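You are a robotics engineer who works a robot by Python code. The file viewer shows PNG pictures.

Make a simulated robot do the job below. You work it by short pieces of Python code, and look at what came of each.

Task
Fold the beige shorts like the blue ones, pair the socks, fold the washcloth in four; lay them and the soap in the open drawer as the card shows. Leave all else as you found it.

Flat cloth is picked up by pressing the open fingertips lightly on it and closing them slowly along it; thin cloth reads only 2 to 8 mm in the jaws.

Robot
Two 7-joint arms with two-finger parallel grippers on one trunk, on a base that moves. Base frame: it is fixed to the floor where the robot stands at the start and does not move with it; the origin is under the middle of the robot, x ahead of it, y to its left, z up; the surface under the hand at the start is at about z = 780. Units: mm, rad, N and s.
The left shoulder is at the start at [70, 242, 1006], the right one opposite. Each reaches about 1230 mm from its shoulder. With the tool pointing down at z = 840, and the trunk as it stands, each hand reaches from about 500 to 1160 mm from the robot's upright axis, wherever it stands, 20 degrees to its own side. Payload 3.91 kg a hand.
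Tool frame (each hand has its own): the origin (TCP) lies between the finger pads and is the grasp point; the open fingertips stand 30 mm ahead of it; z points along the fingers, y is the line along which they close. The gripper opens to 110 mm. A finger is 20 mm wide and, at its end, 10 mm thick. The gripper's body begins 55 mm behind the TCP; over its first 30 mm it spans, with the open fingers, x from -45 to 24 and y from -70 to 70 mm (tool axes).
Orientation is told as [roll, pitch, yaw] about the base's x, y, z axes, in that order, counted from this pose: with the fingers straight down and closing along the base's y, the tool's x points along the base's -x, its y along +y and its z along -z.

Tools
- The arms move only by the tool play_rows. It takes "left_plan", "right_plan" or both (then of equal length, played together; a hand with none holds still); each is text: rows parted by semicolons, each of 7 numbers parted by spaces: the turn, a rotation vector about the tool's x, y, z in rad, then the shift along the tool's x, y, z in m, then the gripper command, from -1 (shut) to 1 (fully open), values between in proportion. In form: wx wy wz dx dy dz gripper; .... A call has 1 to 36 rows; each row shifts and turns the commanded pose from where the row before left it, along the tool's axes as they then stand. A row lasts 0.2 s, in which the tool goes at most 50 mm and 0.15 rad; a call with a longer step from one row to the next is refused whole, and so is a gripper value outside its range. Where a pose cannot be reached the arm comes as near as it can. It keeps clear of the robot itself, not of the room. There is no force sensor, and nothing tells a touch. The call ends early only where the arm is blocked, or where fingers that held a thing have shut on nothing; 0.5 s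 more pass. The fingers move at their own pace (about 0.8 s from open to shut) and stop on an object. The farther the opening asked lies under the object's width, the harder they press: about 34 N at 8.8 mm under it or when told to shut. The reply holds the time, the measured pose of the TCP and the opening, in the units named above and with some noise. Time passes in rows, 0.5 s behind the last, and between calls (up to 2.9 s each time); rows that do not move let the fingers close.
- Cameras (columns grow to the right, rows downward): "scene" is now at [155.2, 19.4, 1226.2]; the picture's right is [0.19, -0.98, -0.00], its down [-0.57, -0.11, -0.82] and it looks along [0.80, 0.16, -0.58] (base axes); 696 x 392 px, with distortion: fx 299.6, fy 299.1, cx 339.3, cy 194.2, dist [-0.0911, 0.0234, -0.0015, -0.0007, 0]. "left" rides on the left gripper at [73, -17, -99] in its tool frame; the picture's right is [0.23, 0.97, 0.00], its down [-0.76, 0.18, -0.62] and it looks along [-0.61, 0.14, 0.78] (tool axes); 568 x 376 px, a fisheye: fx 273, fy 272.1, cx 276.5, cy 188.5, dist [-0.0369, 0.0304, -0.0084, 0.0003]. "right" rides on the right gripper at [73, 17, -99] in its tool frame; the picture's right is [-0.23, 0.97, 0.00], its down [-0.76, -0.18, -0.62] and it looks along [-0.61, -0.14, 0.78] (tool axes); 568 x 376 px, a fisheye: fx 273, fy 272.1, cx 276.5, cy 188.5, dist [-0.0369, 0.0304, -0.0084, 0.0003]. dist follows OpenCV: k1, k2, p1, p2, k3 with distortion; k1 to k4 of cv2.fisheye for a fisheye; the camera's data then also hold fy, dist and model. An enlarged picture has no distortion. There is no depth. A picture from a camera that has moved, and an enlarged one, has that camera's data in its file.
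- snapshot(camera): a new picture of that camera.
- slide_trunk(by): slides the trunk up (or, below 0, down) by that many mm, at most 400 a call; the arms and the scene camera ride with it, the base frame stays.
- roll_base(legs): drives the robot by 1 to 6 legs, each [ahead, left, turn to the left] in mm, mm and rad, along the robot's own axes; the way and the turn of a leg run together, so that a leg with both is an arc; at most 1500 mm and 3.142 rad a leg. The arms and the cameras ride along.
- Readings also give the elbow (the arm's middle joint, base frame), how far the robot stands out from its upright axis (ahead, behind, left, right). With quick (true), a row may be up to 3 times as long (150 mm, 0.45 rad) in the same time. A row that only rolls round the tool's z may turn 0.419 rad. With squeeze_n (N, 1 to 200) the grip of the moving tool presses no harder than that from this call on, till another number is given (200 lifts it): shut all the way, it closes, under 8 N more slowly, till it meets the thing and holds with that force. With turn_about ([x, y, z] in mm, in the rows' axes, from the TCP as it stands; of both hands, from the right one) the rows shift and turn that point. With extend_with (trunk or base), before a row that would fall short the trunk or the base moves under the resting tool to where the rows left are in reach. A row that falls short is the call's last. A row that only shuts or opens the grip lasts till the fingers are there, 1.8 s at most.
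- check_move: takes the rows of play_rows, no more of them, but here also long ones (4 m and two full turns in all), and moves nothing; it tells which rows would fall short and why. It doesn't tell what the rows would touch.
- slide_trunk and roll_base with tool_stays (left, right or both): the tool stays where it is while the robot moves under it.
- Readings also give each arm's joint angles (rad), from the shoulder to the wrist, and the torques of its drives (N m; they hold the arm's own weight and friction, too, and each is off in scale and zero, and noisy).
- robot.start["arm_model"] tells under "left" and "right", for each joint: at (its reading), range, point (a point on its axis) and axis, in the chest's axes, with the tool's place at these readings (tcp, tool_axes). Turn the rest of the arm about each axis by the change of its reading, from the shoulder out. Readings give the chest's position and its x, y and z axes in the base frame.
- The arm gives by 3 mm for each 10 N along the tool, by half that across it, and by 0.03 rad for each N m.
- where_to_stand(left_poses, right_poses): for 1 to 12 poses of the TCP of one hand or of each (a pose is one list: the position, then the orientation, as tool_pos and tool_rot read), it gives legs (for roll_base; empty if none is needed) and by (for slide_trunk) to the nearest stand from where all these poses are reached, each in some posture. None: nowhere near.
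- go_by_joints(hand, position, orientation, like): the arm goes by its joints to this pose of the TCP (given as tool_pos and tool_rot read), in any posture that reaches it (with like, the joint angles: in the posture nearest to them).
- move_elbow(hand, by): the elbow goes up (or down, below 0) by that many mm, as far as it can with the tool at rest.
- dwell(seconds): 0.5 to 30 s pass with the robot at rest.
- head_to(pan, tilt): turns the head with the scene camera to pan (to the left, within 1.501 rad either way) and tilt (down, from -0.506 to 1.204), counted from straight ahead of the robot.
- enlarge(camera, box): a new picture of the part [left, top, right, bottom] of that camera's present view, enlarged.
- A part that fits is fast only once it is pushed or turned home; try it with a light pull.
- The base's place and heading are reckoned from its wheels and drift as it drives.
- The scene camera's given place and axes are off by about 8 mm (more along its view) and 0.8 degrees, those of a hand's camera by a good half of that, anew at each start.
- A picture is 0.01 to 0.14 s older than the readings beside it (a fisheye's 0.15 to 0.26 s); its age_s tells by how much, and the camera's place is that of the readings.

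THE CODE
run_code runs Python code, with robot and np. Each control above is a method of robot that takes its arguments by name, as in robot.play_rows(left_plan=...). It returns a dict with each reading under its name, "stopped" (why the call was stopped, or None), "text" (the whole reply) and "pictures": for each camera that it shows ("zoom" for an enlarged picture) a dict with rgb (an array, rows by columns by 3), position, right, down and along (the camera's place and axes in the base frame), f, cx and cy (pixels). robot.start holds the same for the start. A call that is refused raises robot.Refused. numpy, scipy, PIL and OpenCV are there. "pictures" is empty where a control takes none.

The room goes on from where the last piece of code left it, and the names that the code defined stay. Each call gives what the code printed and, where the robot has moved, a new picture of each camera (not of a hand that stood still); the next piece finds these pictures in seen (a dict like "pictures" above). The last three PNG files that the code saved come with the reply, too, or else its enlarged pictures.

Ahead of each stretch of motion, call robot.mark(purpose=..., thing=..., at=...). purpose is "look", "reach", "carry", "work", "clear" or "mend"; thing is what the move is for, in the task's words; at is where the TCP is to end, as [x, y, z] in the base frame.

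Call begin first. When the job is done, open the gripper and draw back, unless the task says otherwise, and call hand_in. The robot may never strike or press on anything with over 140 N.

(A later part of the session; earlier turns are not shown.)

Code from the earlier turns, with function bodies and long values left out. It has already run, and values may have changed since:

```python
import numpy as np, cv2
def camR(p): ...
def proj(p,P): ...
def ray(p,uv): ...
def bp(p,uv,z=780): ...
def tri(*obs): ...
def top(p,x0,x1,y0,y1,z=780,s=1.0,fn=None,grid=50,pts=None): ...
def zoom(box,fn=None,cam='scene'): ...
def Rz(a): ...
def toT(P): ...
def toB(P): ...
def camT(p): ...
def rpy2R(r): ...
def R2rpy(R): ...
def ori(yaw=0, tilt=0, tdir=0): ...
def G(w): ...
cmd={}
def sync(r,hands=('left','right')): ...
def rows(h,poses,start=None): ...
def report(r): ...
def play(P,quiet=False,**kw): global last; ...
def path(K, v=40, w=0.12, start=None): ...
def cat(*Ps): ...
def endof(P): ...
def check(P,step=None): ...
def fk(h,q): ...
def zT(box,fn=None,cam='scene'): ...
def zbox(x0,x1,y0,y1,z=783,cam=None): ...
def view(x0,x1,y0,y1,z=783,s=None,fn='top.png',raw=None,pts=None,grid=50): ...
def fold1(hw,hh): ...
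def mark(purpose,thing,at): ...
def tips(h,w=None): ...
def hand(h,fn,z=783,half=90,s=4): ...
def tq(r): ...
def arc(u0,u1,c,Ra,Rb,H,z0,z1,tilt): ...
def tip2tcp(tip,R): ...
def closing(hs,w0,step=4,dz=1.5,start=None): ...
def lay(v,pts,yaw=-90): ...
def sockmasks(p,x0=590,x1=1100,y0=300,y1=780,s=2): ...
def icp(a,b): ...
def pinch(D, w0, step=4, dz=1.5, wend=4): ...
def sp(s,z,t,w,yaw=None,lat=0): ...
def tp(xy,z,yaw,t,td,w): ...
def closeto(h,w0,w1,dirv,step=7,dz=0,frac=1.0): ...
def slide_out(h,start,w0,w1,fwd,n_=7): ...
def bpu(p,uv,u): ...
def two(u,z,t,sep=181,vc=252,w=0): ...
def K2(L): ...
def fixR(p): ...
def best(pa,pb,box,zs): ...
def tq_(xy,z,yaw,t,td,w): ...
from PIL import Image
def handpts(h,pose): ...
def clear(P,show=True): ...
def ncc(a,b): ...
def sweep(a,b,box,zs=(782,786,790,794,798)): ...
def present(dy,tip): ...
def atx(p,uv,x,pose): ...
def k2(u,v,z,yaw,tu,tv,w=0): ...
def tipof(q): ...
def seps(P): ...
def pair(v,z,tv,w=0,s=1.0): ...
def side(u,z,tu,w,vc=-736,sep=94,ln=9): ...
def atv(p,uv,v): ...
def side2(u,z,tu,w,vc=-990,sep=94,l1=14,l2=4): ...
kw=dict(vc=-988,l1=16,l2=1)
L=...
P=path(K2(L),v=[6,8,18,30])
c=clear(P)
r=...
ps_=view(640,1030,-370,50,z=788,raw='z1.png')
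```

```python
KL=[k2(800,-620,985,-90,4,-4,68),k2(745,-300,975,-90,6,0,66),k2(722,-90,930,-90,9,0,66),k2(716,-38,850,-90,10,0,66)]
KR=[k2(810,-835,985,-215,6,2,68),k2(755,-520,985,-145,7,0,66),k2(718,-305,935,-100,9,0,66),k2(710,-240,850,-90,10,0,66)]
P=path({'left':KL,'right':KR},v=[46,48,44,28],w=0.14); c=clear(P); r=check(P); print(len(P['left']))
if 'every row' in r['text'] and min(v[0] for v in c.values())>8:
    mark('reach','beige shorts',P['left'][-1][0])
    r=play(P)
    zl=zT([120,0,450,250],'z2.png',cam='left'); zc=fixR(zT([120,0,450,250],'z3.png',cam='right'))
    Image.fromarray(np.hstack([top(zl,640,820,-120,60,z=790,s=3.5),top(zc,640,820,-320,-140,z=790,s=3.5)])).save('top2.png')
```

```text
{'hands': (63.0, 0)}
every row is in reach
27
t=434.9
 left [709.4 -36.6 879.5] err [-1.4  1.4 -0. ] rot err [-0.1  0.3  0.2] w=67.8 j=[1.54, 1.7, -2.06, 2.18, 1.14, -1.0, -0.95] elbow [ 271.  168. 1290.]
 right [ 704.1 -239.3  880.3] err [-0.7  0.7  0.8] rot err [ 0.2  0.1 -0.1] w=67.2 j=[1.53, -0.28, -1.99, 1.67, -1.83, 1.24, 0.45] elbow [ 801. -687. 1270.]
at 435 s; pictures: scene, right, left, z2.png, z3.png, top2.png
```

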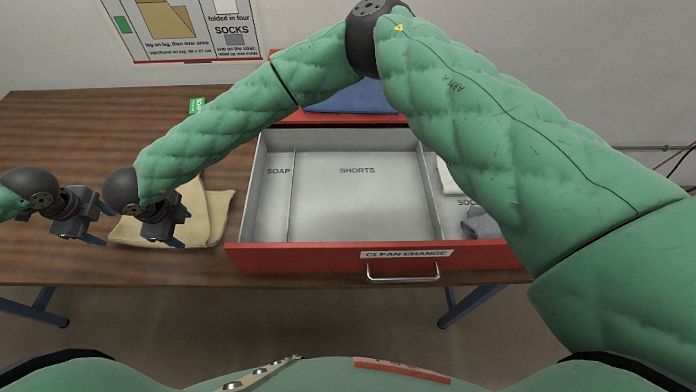

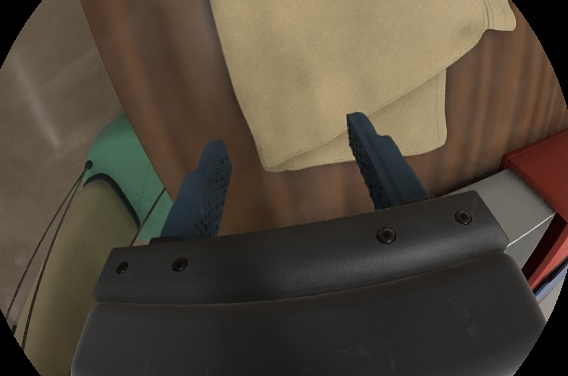

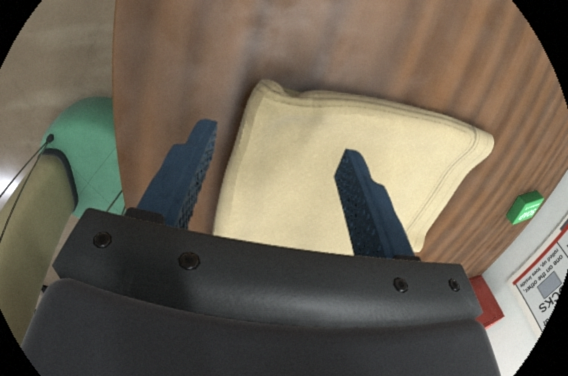

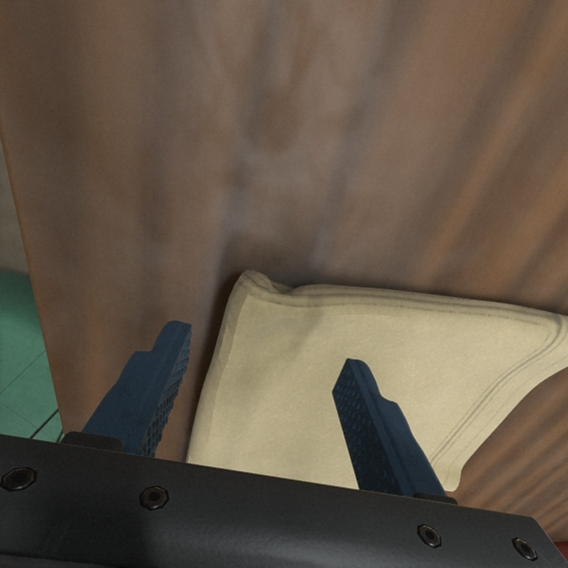

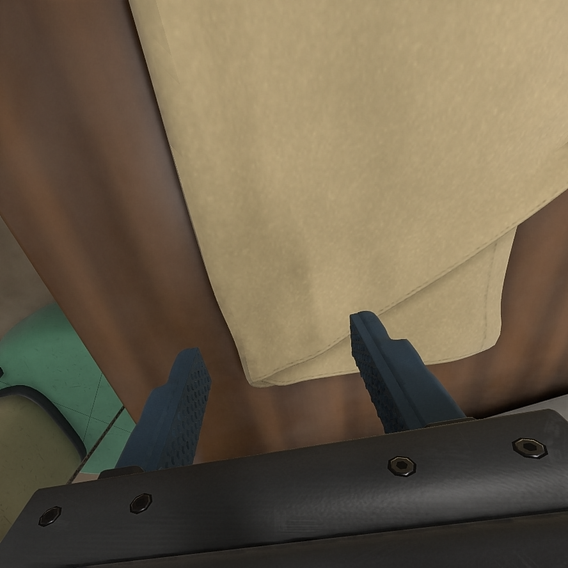

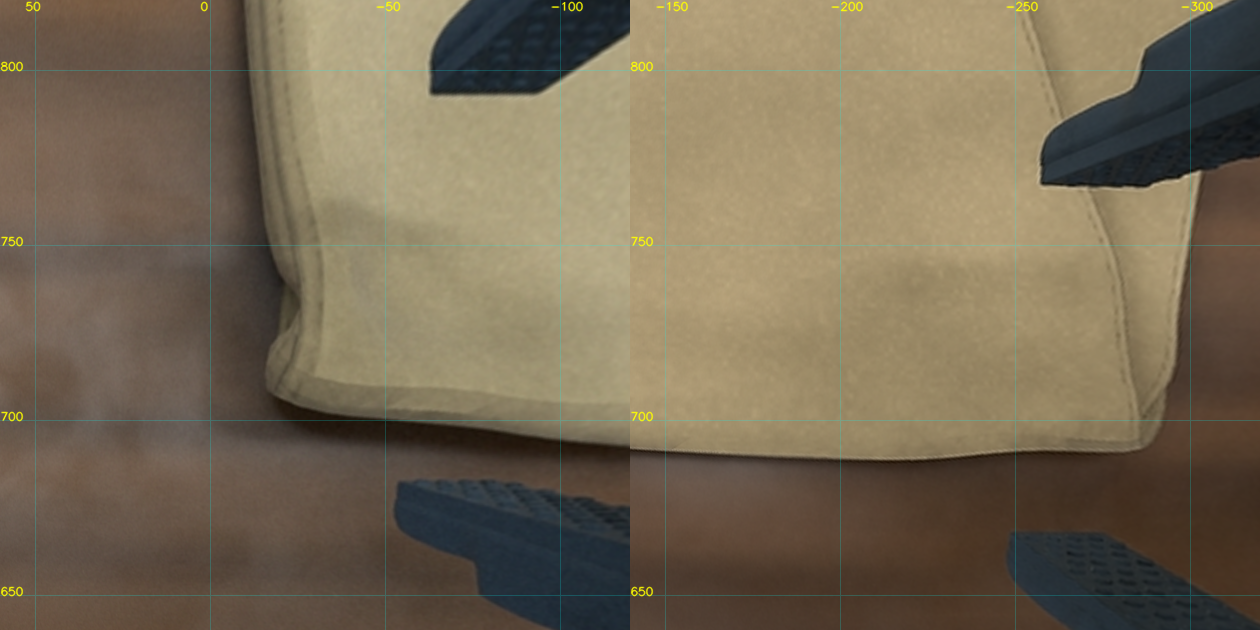

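```python
KL=[k2(720,-46,818,-92,6,0,58),k2(722,-48,784.5,-92,4,0,58)]
KR=[k2(711,-238,818,-90,6,0,58),k2(712,-238,784.5,-90,4,0,58)]
P=path({'left':KL,'right':KR},v=[20,12]); c=clear(P)
mark('reach','beige shorts',P['left'][-1][0])
r=play(P); tq(r)
zl=zT([160,30,410,230],'z2.png',cam='left'); zc=fixR(zT([160,30,410,230],'z3.png',cam='right'))
```

```text
{'hands': (51.5, 5)}
t=436.6
 left [718.1 -46.6 816. ] err [-1.8  1.4  1.6] rot err [-0.3 -0.3  0.3] w=58.5 j=[1.46, 1.57, -2.1, 2.08, 1.16, -0.96, -0.94] elbow [ 337.  167. 1284.]
 right [ 708.8 -237.5  816.4] err [-1.1  0.5  2. ] rot err [ 0.3 -0.3  0. ] w=59.2 j=[1.43, -0.27, -2.03, 1.57, -1.81, 1.18, 0.35] elbow [ 795. -689. 1217.]
{'left': [11.9, 8.6, 13.6, 3.9, -0.1, 0.1, -0.4], 'right': [28.1, -7.5, 17.6, 4.2, 0.6, 0.1, 0.2]}
at 437 s; pictures: scene, right, left, z2.png, z3.png
```

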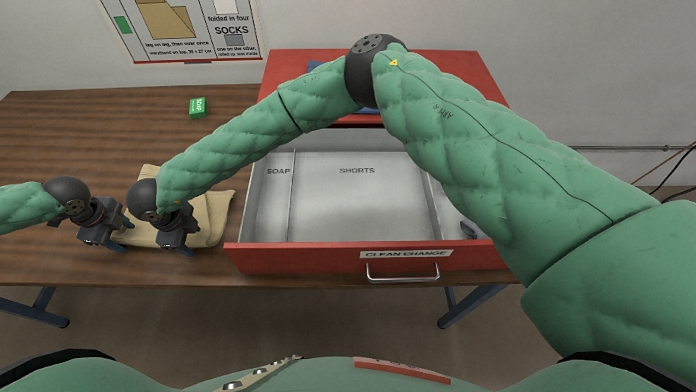

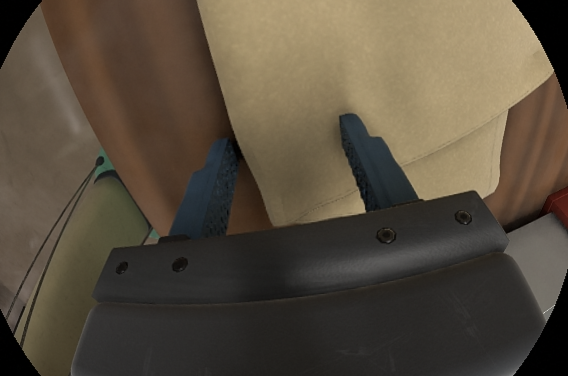

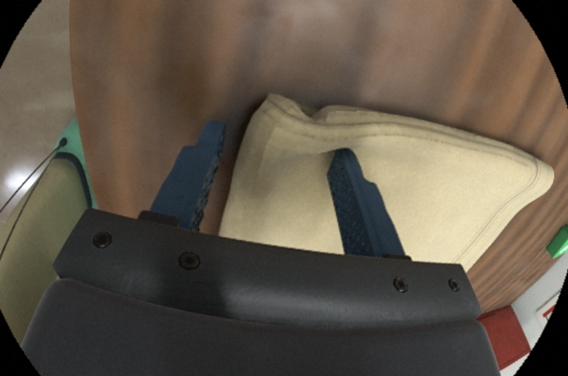

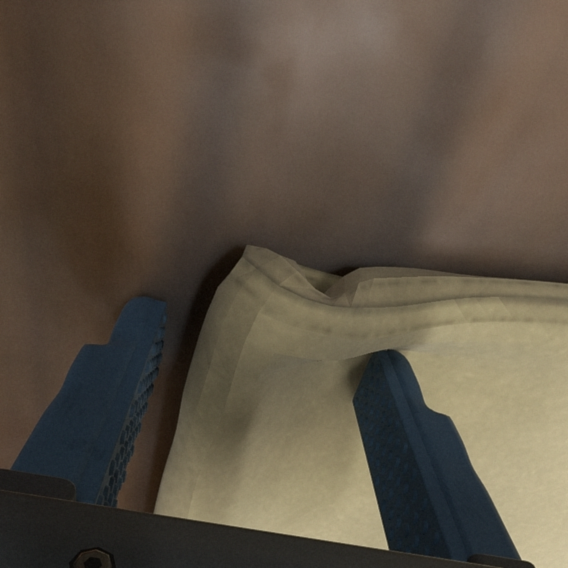

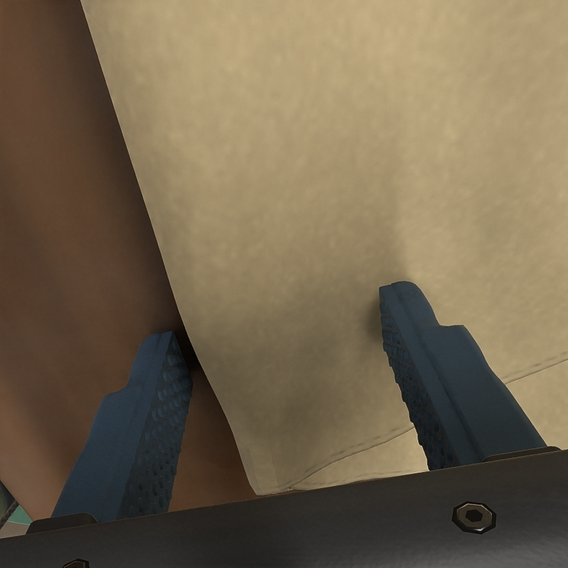

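```python
mark('reach','beige shorts',cmd['left'][0])
ws=[52,45,38,31,24,17,10,0,0]
P={h:[(cmd[h][0]+[0,0,1.0*(i+1)/9],cmd[h][1],w) for i,w in enumerate(ws)] for h in ('left','right')}
r=play(P)
zl=zT([160,30,410,230],'z2.png',cam='left'); zc=fixR(zT([160,30,410,230],'z3.png',cam='right'))
za=zT([90,150,250,270],'z1.png')
```

```text
t=440.4
 left [718.4 -46.9 818.6] err [-1.5  1.1  3.2] rot err [-0.1 -0.3  0.3] w=9.2 j=[1.46, 1.57, -2.09, 2.08, 1.16, -0.96, -0.94] elbow [ 337.  167. 1284.]
 right [ 708.7 -237.   818.1] err [-1.2  1.   2.7] rot err [ 0.4 -0.   0.2] w=8.2 j=[1.43, -0.27, -2.02, 1.57, -1.8, 1.18, 0.34] elbow [ 795. -689. 1217.]
at 440 s; pictures: scene, right, left, z2.png, z3.png, z1.png
```

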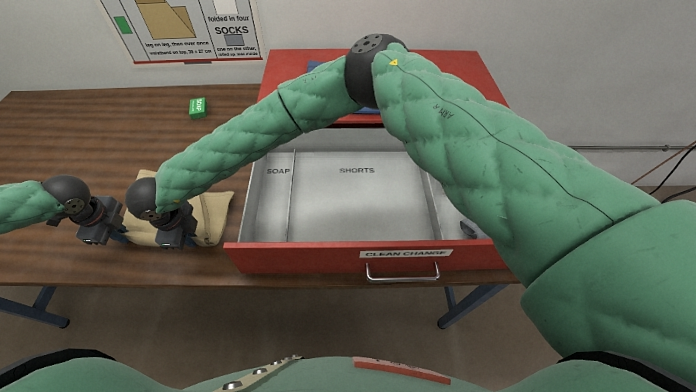

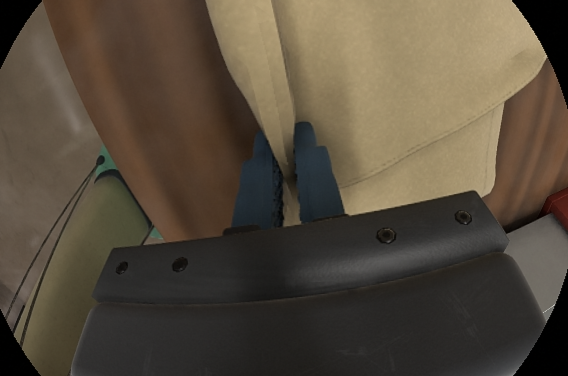

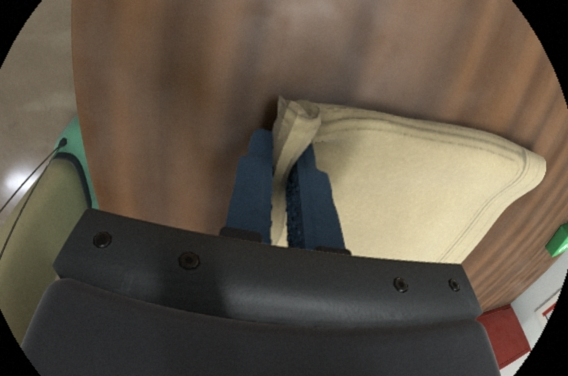

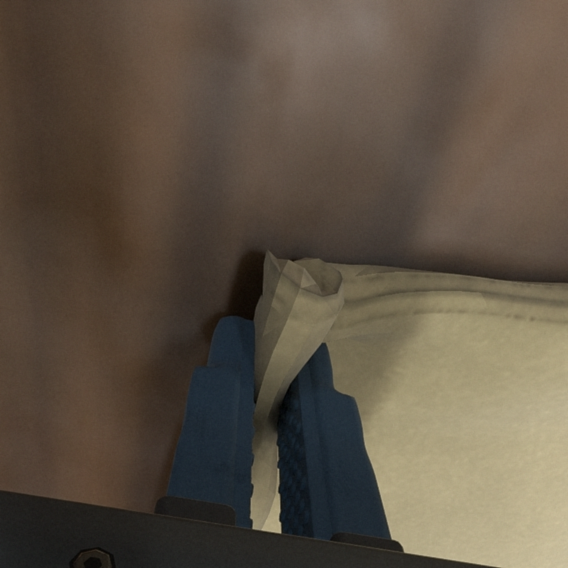

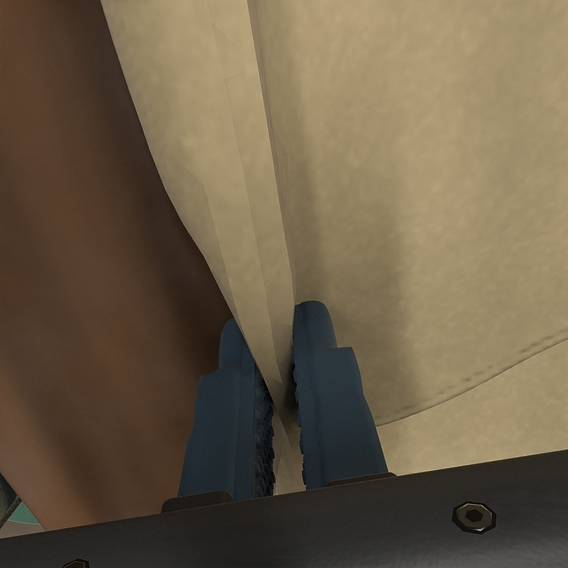

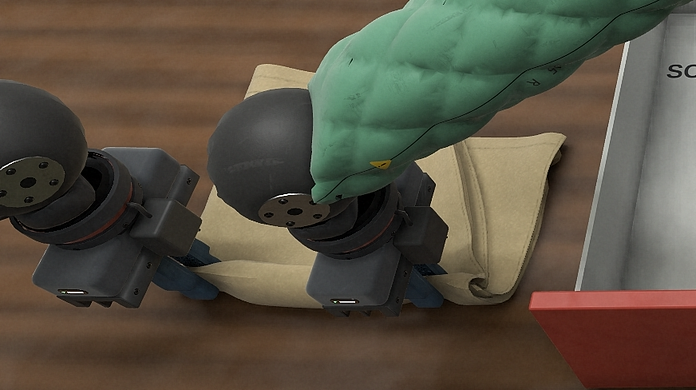

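```python
print('waist L',bp(za,np.array([[258.,66]]),788).round(), 'hem R',bp(za,np.array([[565.,135]]),788).round())
print('before', bp(ps_,np.array([[268.,55],[562,133]]),788).round())
def sh(u,z,vc,tu=0,w=0,sep=190,sk=0): return k2(u+sk,vc+sep/2,z,-90,tu,0,w),k2(u-sk,vc-sep/2,z,-90,tu,0,w)
L=[sh(735,850,-143,4,sk=5),sh(800,980,-145,4,sk=3),sh(860,1120,-170,4),sh(885,1205,-300,4),sh(925,1200,-540,6),sh(975,1110,-667,10)]
P=path(K2(L),v=[24,34,40,40,44,30]); c=clear(P); r=check(P); print(len(P['left']))
```

```text
waist L [[961.  10. 788.]] hem R [[ 872. -313.  788.]]
before [[ 984.    8.  788.]
 [ 878. -315.  788.]]
{'hands': (51.7, 0)}
every row is in reach
28
at 440 s; pictures: scene
```

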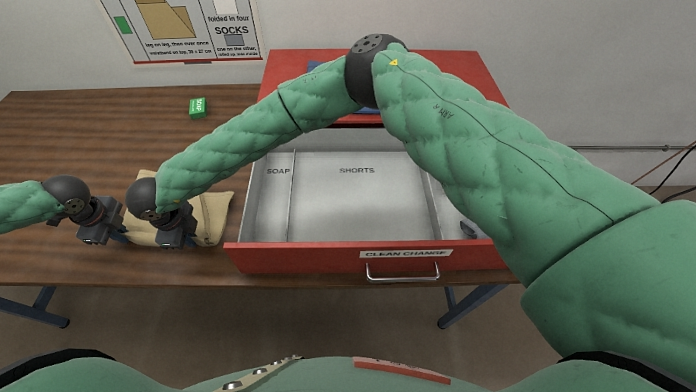

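```python
L=[sh(735,850,-143,4,sk=5),sh(800,975,-145,4,sk=3),sh(860,1100,-165,4),sh(885,1180,-290,4),sh(930,1180,-560,6),sh(975,1075,-657,10)]
P=path(K2(L),v=[24,34,40,38,42,28]); c=clear(P); r=check(P)
if 'every row' in r['text'] and min(v[0] for v in c.values())>8:
    mark('carry','beige shorts',P['left'][-1][0])
    r=play(P)
    za=zT([270,50,450,190],'z1.png')
    zl=zT([150,0,420,250],'z2.png',cam='left'); zc=fixR(zT([150,0,420,250],'z3.png',cam='right'))
```

```text
{'hands': (51.7, 0)}
every row is in reach
t=446.6
 left [ 970.1 -562.  1103.8] err [ 0.3 -0.  -0.7] rot err [-0.1  0.1  0.1] w=8.0 j=[1.74, 0.62, -1.79, 1.93, 1.48, -1.36, -0.23] elbow [ 756.  -95. 1374.]
 right [ 969.6 -753.2 1104.3] err [-0.2 -1.2 -0.2] rot err [-0.1  0.2  0.2] w=8.0 j=[1.72, 0.73, -1.77, 1.96, -1.68, 1.38, -0.35] elbow [  707. -1199.  1363.]
at 447 s; pictures: scene, right, left, z1.png, z2.png, z3.png
```

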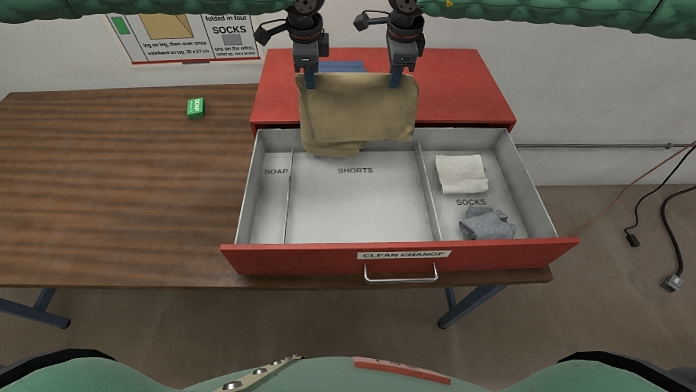

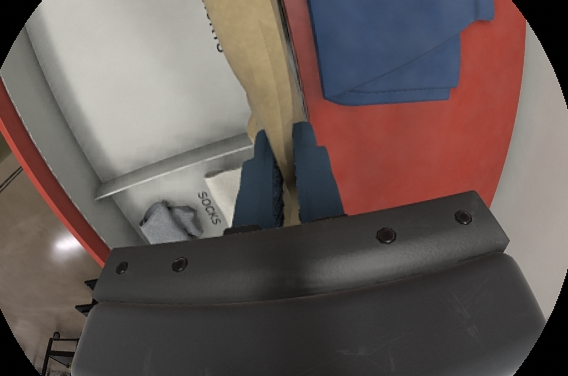

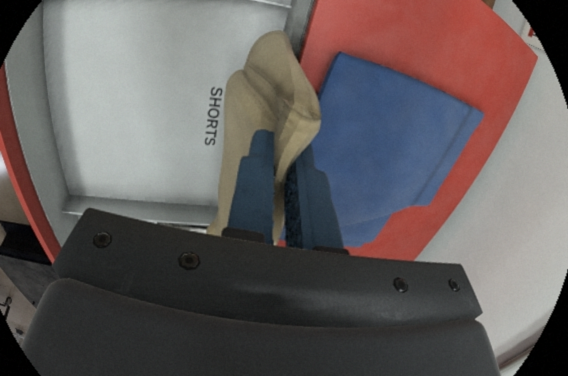

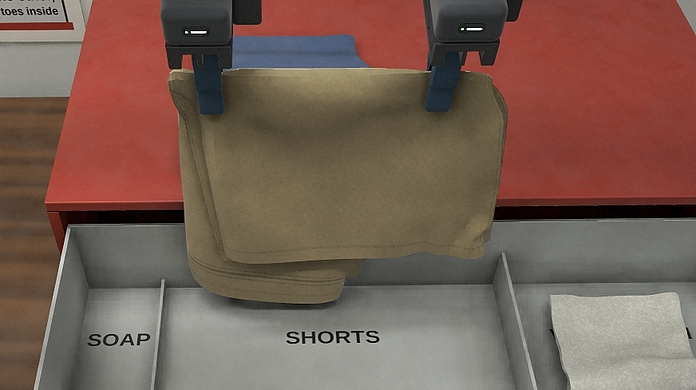

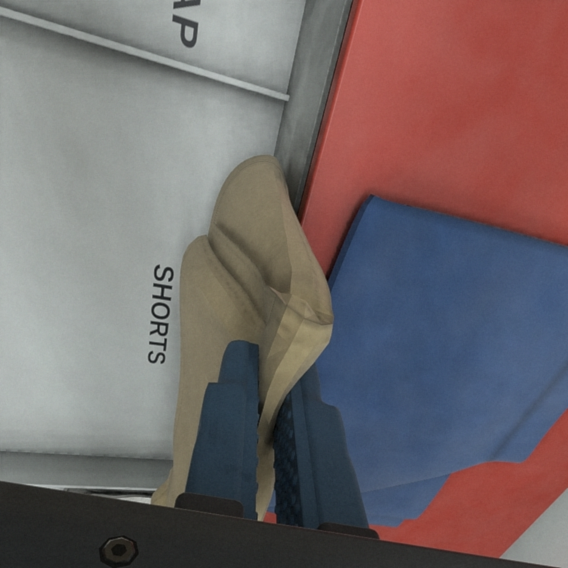

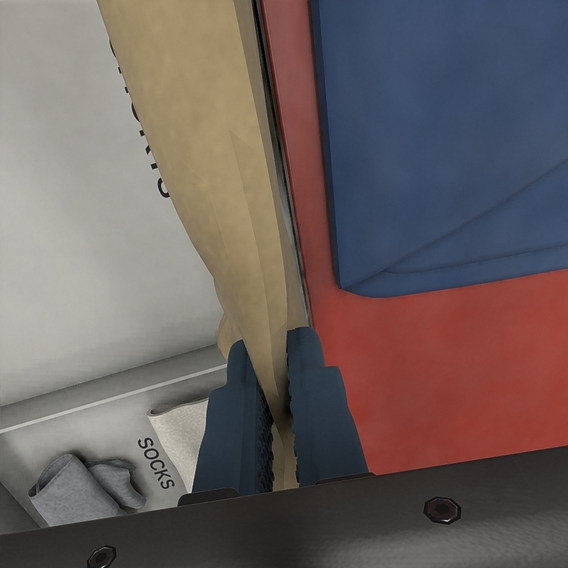

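```python
for n,uv in (('wb L',(190,282)),('wb mid',(260,303)),('wb R',(338,300)),('wb R2',(363,270)),('hem L',(226,261)),('hem mid',(350,259)),('hem R',(482,258))):
    print(n,[bp(za,np.array([uv],float),z)[0].round().tolist() for z in ((820,835,850) if 'wb' in n else (900,915,930))])
print(tri((za,(226,261)),(zl,(190,245))))
print(tri((za,(188,275)),(zl,(268,157))))
print('shadow',bp(za,np.array([[290.,309]]),797.5).round(), 'backwall foot',bp(za,np.array([[420.,284]]),797.5).round())
print('wb left seen from left cam',[bp(zl,np.array([[268.,157]]),z)[0].round().tolist() for z in (820,835,850)])
```

```text
wb L [[1006.0, -515.0, 820.0], [992.0, -518.0, 835.0], [978.0, -520.0, 850.0]]
wb mid [[973.0, -595.0, 820.0], [959.0, -596.0, 835.0], [946.0, -596.0, 850.0]]
wb R [[976.0, -683.0, 820.0], [962.0, -681.0, 835.0], [949.0, -680.0, 850.0]]
wb R2 [[1022.0, -714.0, 820.0], [1007.0, -712.0, 835.0], [992.0, -710.0, 850.0]]
hem L [[959.0, -563.0, 900.0], [944.0, -564.0, 915.0], [929.0, -566.0, 930.0]]
hem mid [[960.0, -690.0, 900.0], [945.0, -688.0, 915.0], [930.0, -687.0, 930.0]]
hem R [[959.0, -826.0, 900.0], [944.0, -821.0, 915.0], [929.0, -816.0, 930.0]]
(array([ 955.7, -568. ,  906.8]), [array([ 4.4, -2.4]), array([-2.1, -8.6])])
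(array([1011.9, -517.6,  827.3]), [array([ 3.5, -1.2]), array([-0.5, -6.7])])
shadow [[ 983. -629.  798.]] backwall foot [[1020. -782.  798.]]
wb left seen from left cam [[1015.0, -522.0, 820.0], [1012.0, -521.0, 835.0], [1009.0, -520.0, 850.0]]
at 447 s; pictures: none, as the robot has not moved
```

```python
L=[sh(988,1052,-657,16),sh(955,1038,-657,22),sh(905,995,-657,25)]
P=path(K2(L),v=[12,15,20]); c=clear(P); r=check(P)
if 'every row' in r['text'] and min(v[0] for v in c.values())>8:
    mark('carry','beige shorts',P['left'][-1][0])
    r=play(P)
    za=zT([270,70,450,210],'z1.png')
    zl=zT([150,0,420,250],'z2.png',cam='left'); zc=fixR(zT([150,0,420,250],'z3.png',cam='right'))
```

```text
{'hands': (52.1, 3)}
every row is in reach
t=450.4
 left [ 892.5 -561.7 1021.7] err [ 0.2  0.3 -0.5] rot err [-0.1  0.3  0. ] w=7.8 j=[1.66, 0.65, -1.9, 2.18, 1.01, -1.32, 0.09] elbow [ 752.  -80. 1334.]
 right [ 891.9 -753.  1021.9] err [-0.5 -1.  -0.3] rot err [0.1 0.1 0.1] w=7.8 j=[1.62, 0.79, -1.87, 2.21, -2.15, 1.29, -0.04] elbow [  687. -1226.  1318.]
at 451 s; pictures: scene, right, left, z1.png, z2.png, z3.png
```

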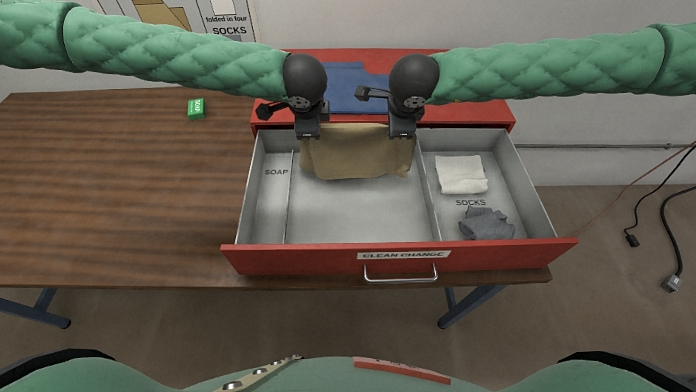

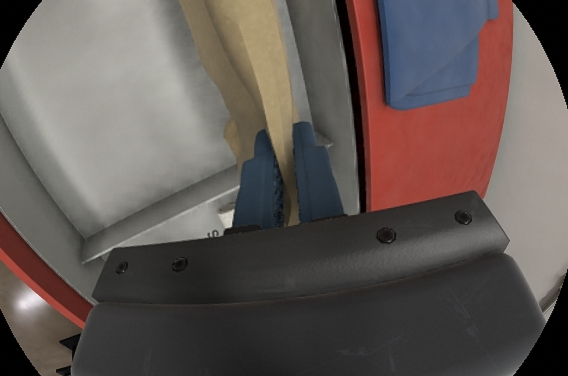

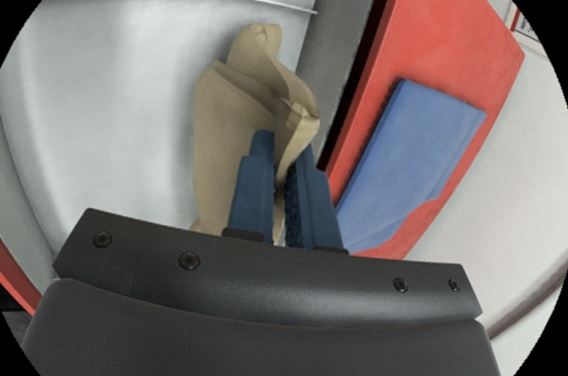

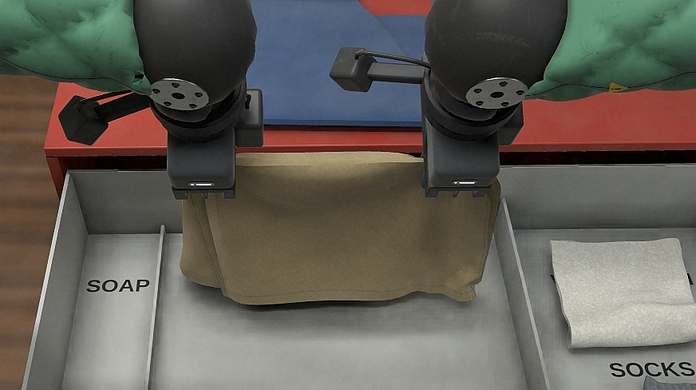

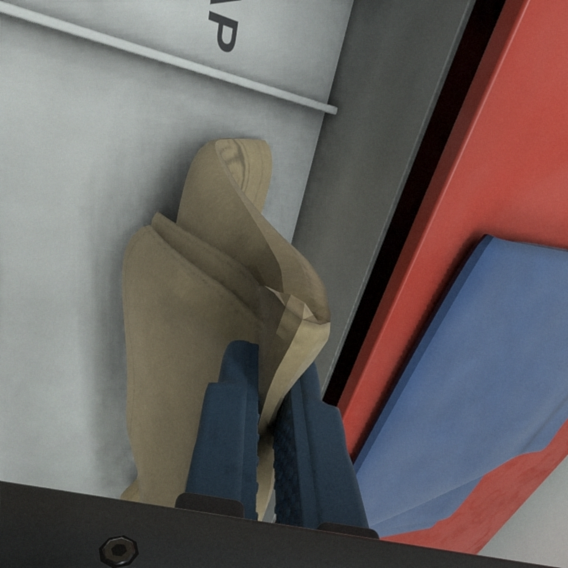

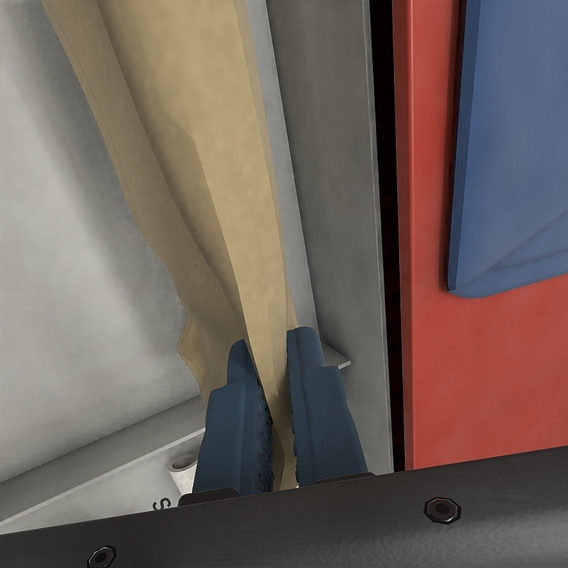

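```python
print('hem',[bp(za,np.array([uv],float),827)[0].round().tolist() for uv in ((230,298),(330,302),(420,292),(472,300))])
print('wb left',bp(zl,np.array([[268.,140],[215,142]]),803).round())
L=[sh(893,971,-657,26),sh(862,960,-657,28),sh(830,943,-657,28)]
P=path(K2(L),v=[12,14,16]); c=clear(P); r=check(P)
if 'every row' in r['text'] and min(v[0] for v in c.values())>8:
    mark('carry','beige shorts',P['left'][-1][0])
    r=play(P)
    za=zT([270,100,450,240],'z1.png')
    zl=zT([150,0,420,250],'z2.png',cam='left'); zc=fixR(zT([150,0,420,250],'z3.png',cam='right'))
```

```text
hem [[898.0, -565.0, 827.0], [891.0, -670.0, 827.0], [903.0, -766.0, 827.0], [891.0, -819.0, 827.0]]
wb left [[ 984. -508.  803.]
 [ 948. -516.  803.]]
{'hands': (52.1, 0)}
every row is in reach
t=453.5
 left [ 815.6 -562.1  969.6] err [-0.3 -0.1  0.1] rot err [ 0.   0.2 -0.1] w=7.8 j=[1.57, 0.64, -1.96, 2.31, 0.81, -1.39, 0.27] elbow [ 755.  -85. 1293.]
 right [ 815.4 -753.4  969.4] err [-0.5 -1.4 -0.1] rot err [0.2 0.2 0.2] w=7.8 j=[1.54, 0.81, -1.94, 2.35, -2.38, 1.34, 0.12] elbow [  680. -1233.  1280.]
at 454 s; pictures: scene, right, left, z1.png, z2.png, z3.png
```

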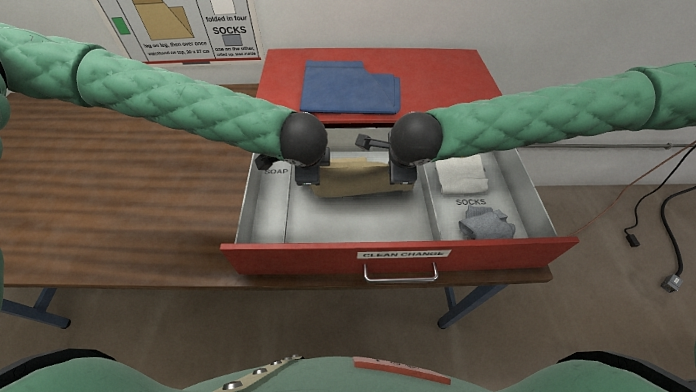

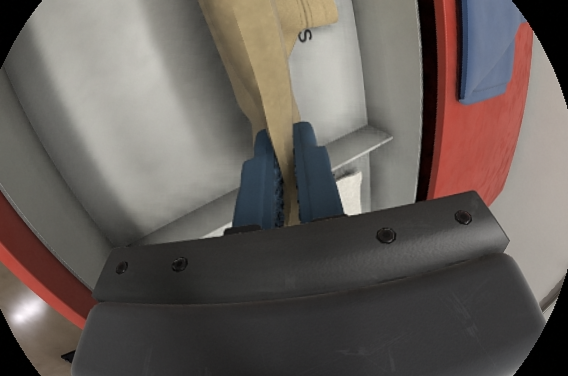

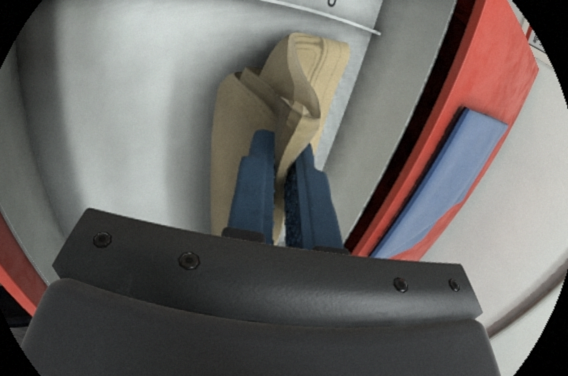

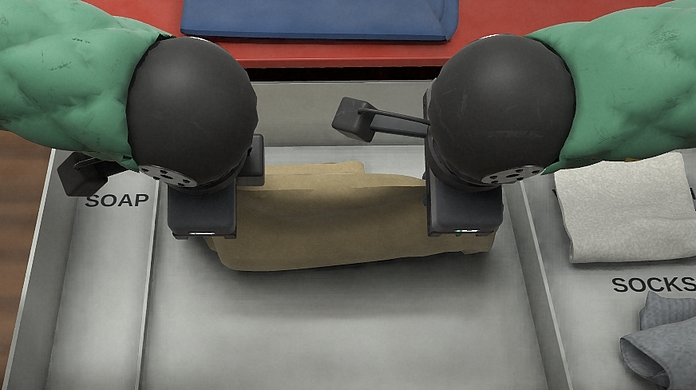

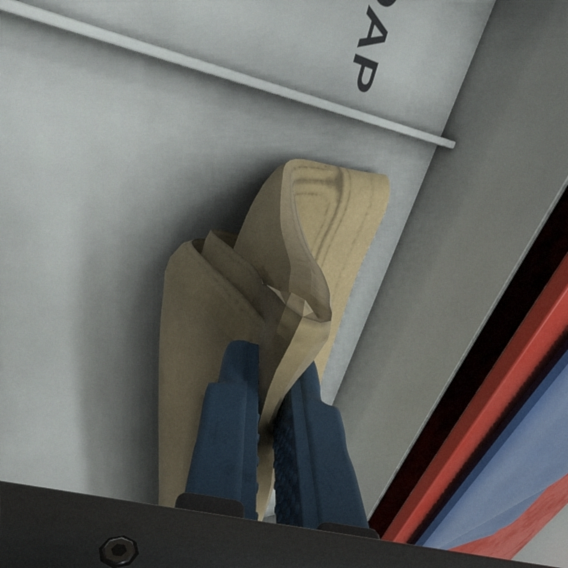

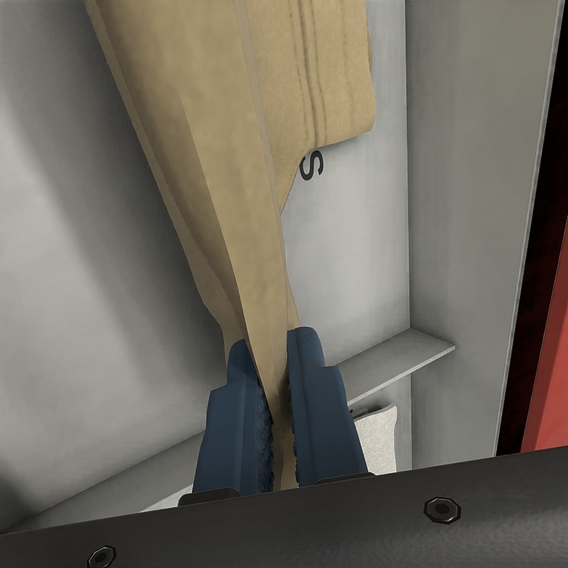

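```python
z1=zT([300,160,370,210],'z1.png'); z2=zT([370,160,440,210],'z2.png'); z3=zT([200,40,290,130],'z3.png',cam='left')
print('wb',bp(zl,np.array([[388.,177]]),803).round(),bp(zc,np.array([[373.,130]]),803).round())
print('belly',[bp(za,np.array([uv],float),803)[0].round().tolist() for uv in ((235,271),(330,265),(420,256),(488,251))])
```

```text
wb [[ 988. -509.  803.]] [[ 989. -709.  803.]]
belly [[841.0, -570.0, 803.0], [847.0, -668.0, 803.0], [856.0, -763.0, 803.0], [861.0, -834.0, 803.0]]
at 454 s; pictures: z1.png, z2.png, z3.png
```

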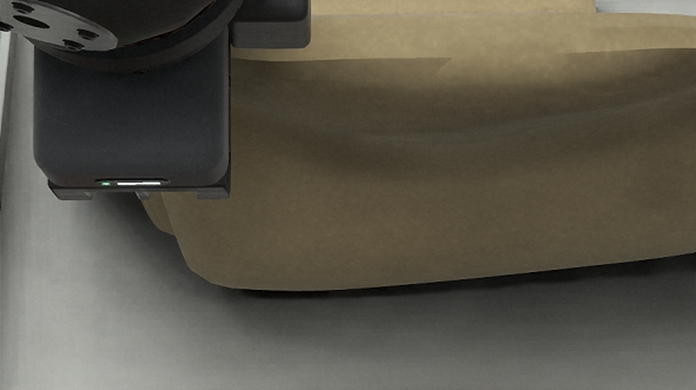

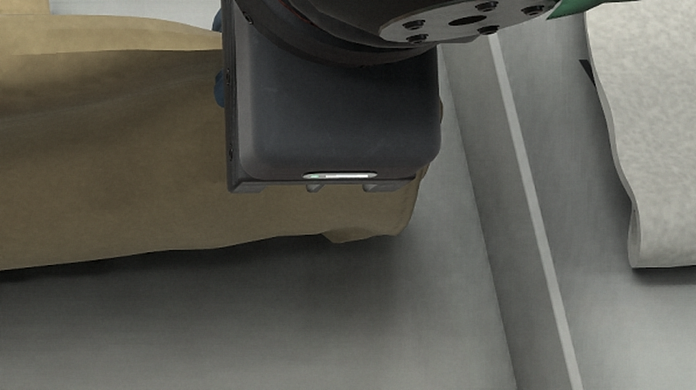

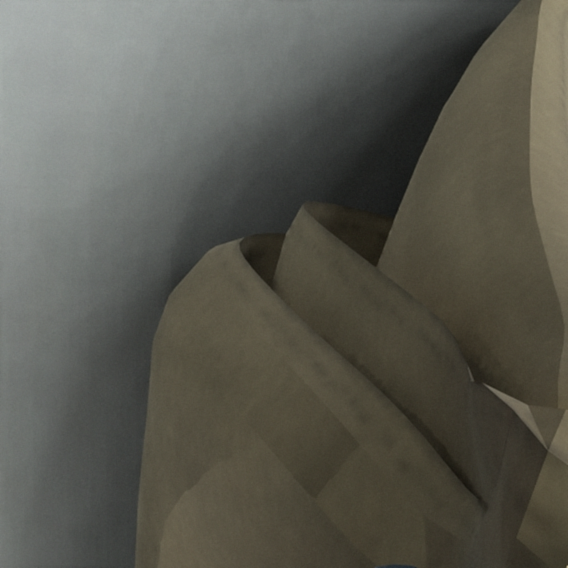

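```python
L=[sh(790,907,-657,20),sh(752,862,-657,9),sh(728,829,-657,-1),sh(713,810,-657,-7)]
P=path(K2(L),v=[22,22,18,12]); c=clear(P); r=check(P)
if 'every row' in r['text'] and min(v[0] for v in c.values())>4:
    mark('carry','beige shorts',P['left'][-1][0])
    r=play(P)
    pv=view(660,1030,-880,-470,z=806,raw='z1.png',fn=None)
    zl=zT([150,0,450,250],'z2.png',cam='left'); zc=fixR(zT([150,0,450,250],'z3.png',cam='right'))
```

```text
{('left', 'front'): (4.9, 9), ('right', 'front'): (4.9, 9), 'hands': (52.1, 3)}
every row is in reach
t=456.2
 left [ 715.9 -563.1  842.7] err [-0.7 -1.1  2.9] rot err [-0.1 -0.3  0.3] w=7.8 j=[1.4, 0.62, -2.0, 2.19, 1.25, -1.22, 0.09] elbow [ 752.  -95. 1216.]
 right [ 716.9 -752.4  840.7] err [ 0.2 -0.4  0.9] rot err [0.3 0.1 0.3] w=7.5 j=[1.39, 0.77, -1.99, 2.22, -1.91, 1.23, -0.07] elbow [  686. -1217.  1216.]
at 456 s; pictures: scene, right, left, z1.png, z2.png, z3.png
```

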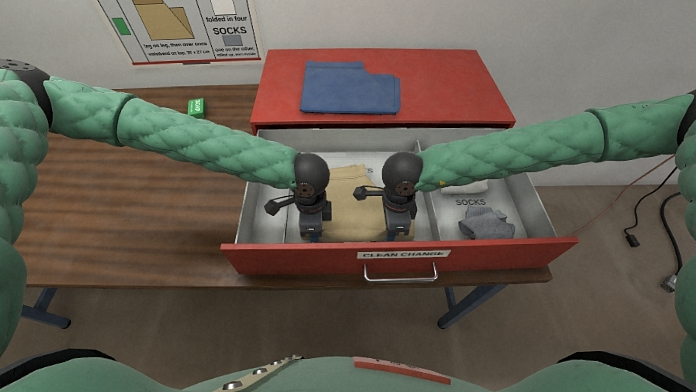

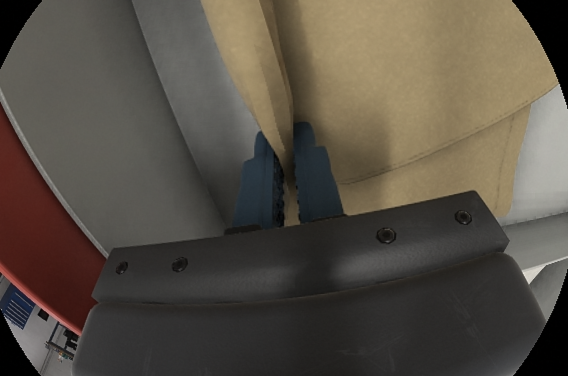

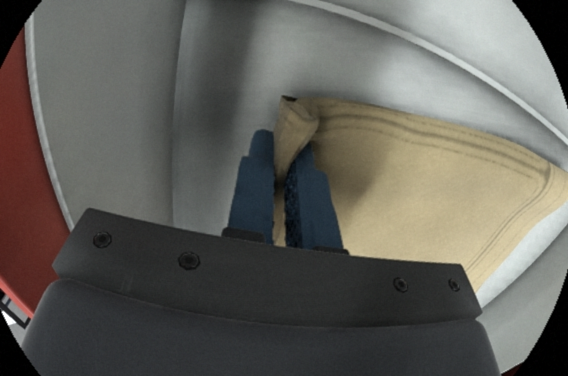

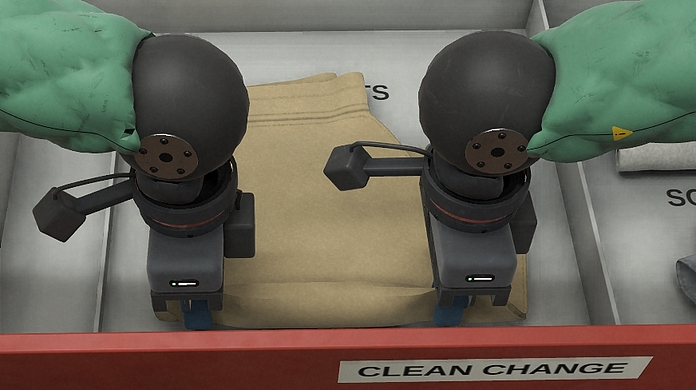

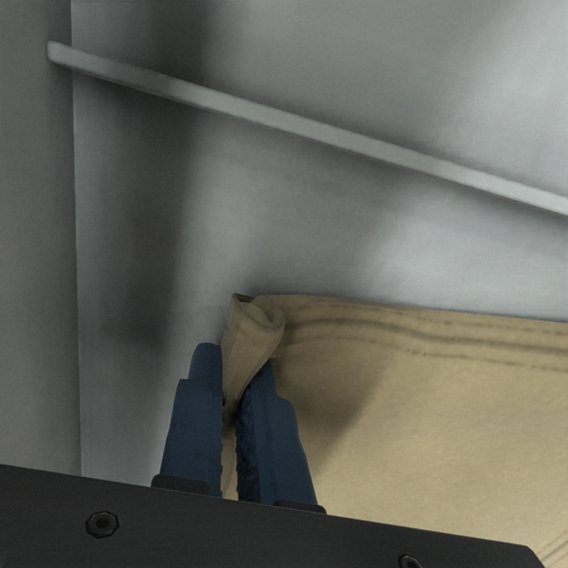

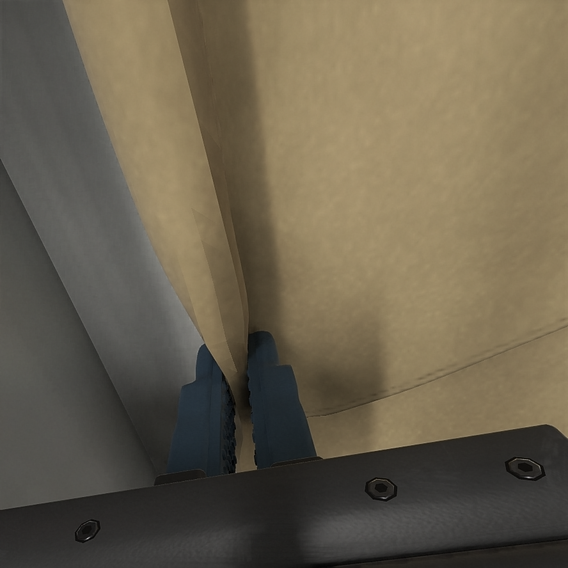

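```python
ws=[13,20,28,36,44,52,58,62]
P={'left':[],'right':[]}
for i,w in enumerate(ws):
    s=(i+1)/len(ws); a,b=sh(713+13*s,0,-657,-7+9*s,w)
    z=np.interp(s,[0,0.4,1],[809.5,806.5,804])
    a,b=sh(713+13*s,z,-657,-7+9*s,w); P['left'].append(a); P['right'].append(b)
c=clear(P)
if min(v[0] for v in c.values())>3:
    mark('clear','beige shorts',P['left'][-1][0])
    r=play(P)
    pv=view(660,1030,-880,-470,z=806,raw='z1.png',fn=None)
    zl=zT([150,0,450,250],'z2.png',cam='left'); zc=fixR(zT([150,0,450,250],'z3.png',cam='right'))
```

```text
{('left', 'front'): (3.6, 7), ('right', 'front'): (3.6, 7), 'hands': (52.1, 0)}
t=458.3
 left [ 723.6 -562.7  835.8] err [-1.4 -0.7  1.8] rot err [-0.1 -0.1  0. ] w=61.5 j=[1.4, 0.61, -2.02, 2.22, 1.05, -1.24, 0.18] elbow [ 753.  -97. 1211.]
 right [ 724.1 -752.4  835.7] err [-0.9 -0.4  1.7] rot err [ 0.3 -0.1  0. ] w=61.8 j=[1.38, 0.77, -2.01, 2.25, -2.11, 1.23, 0.03] elbow [  683. -1218.  1213.]
at 458 s; pictures: scene, right, left, z1.png, z2.png, z3.png
```

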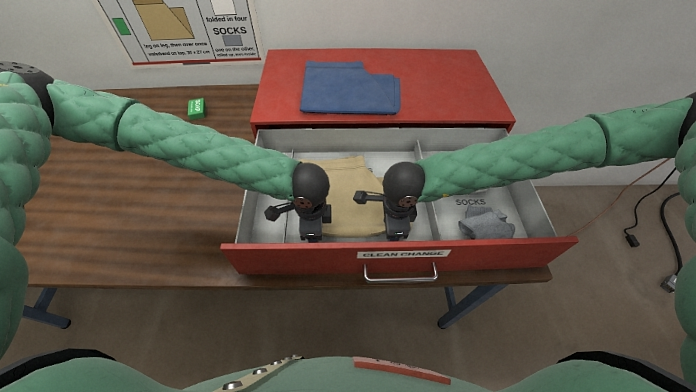

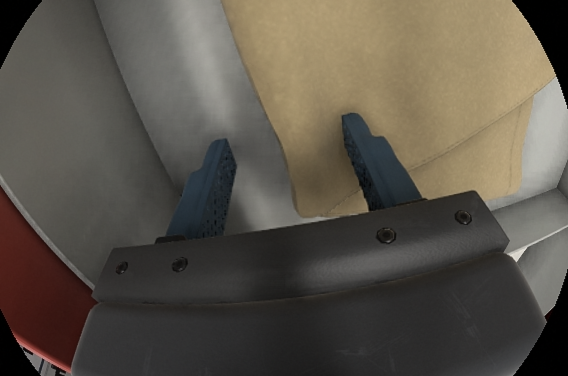

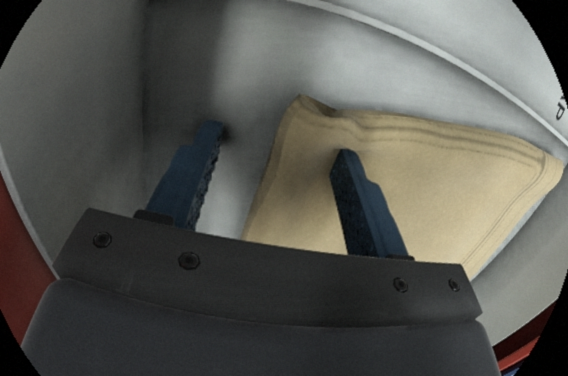

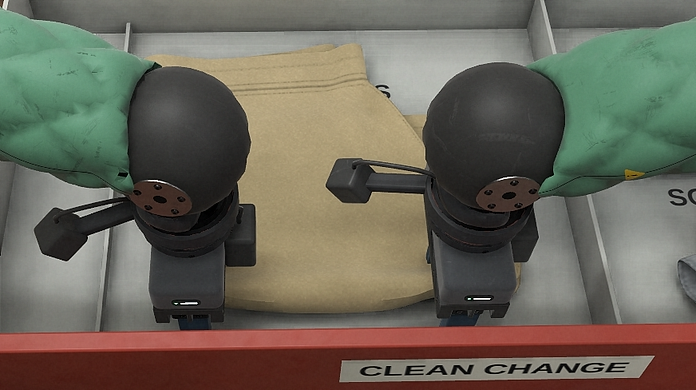

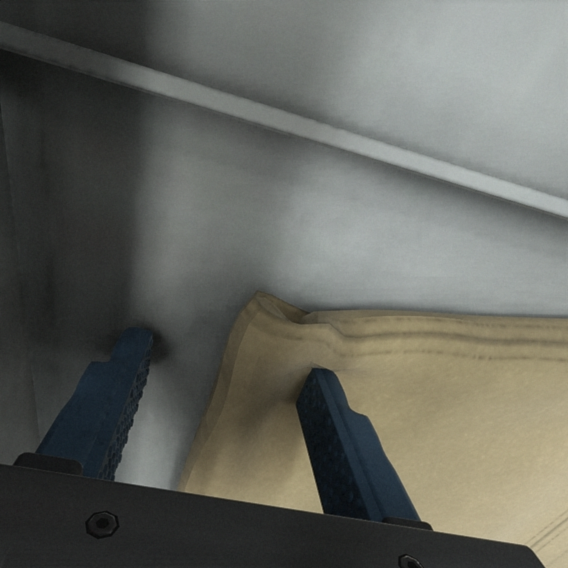

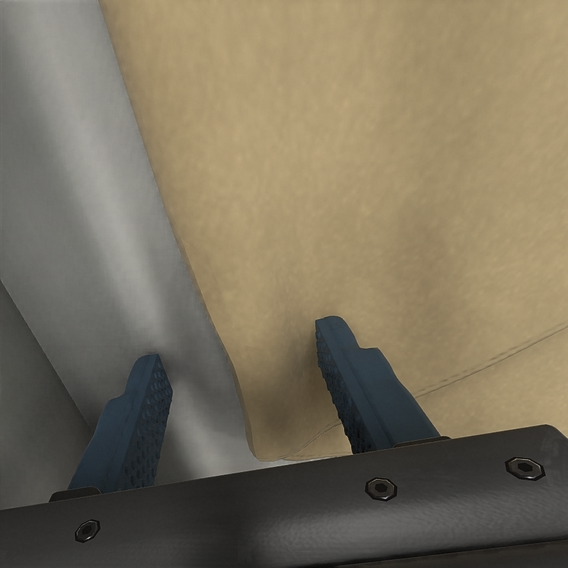

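```python
zs=zT([170,88,222,128],'z1.png')
_=top(zs,1160,1330,-180,-10,z=808,s=4,fn='top.png')
zcard=zT([100,0,270,75],'z2.png')
```

```text
at 458 s; pictures: z1.png, top.png, z2.png
```

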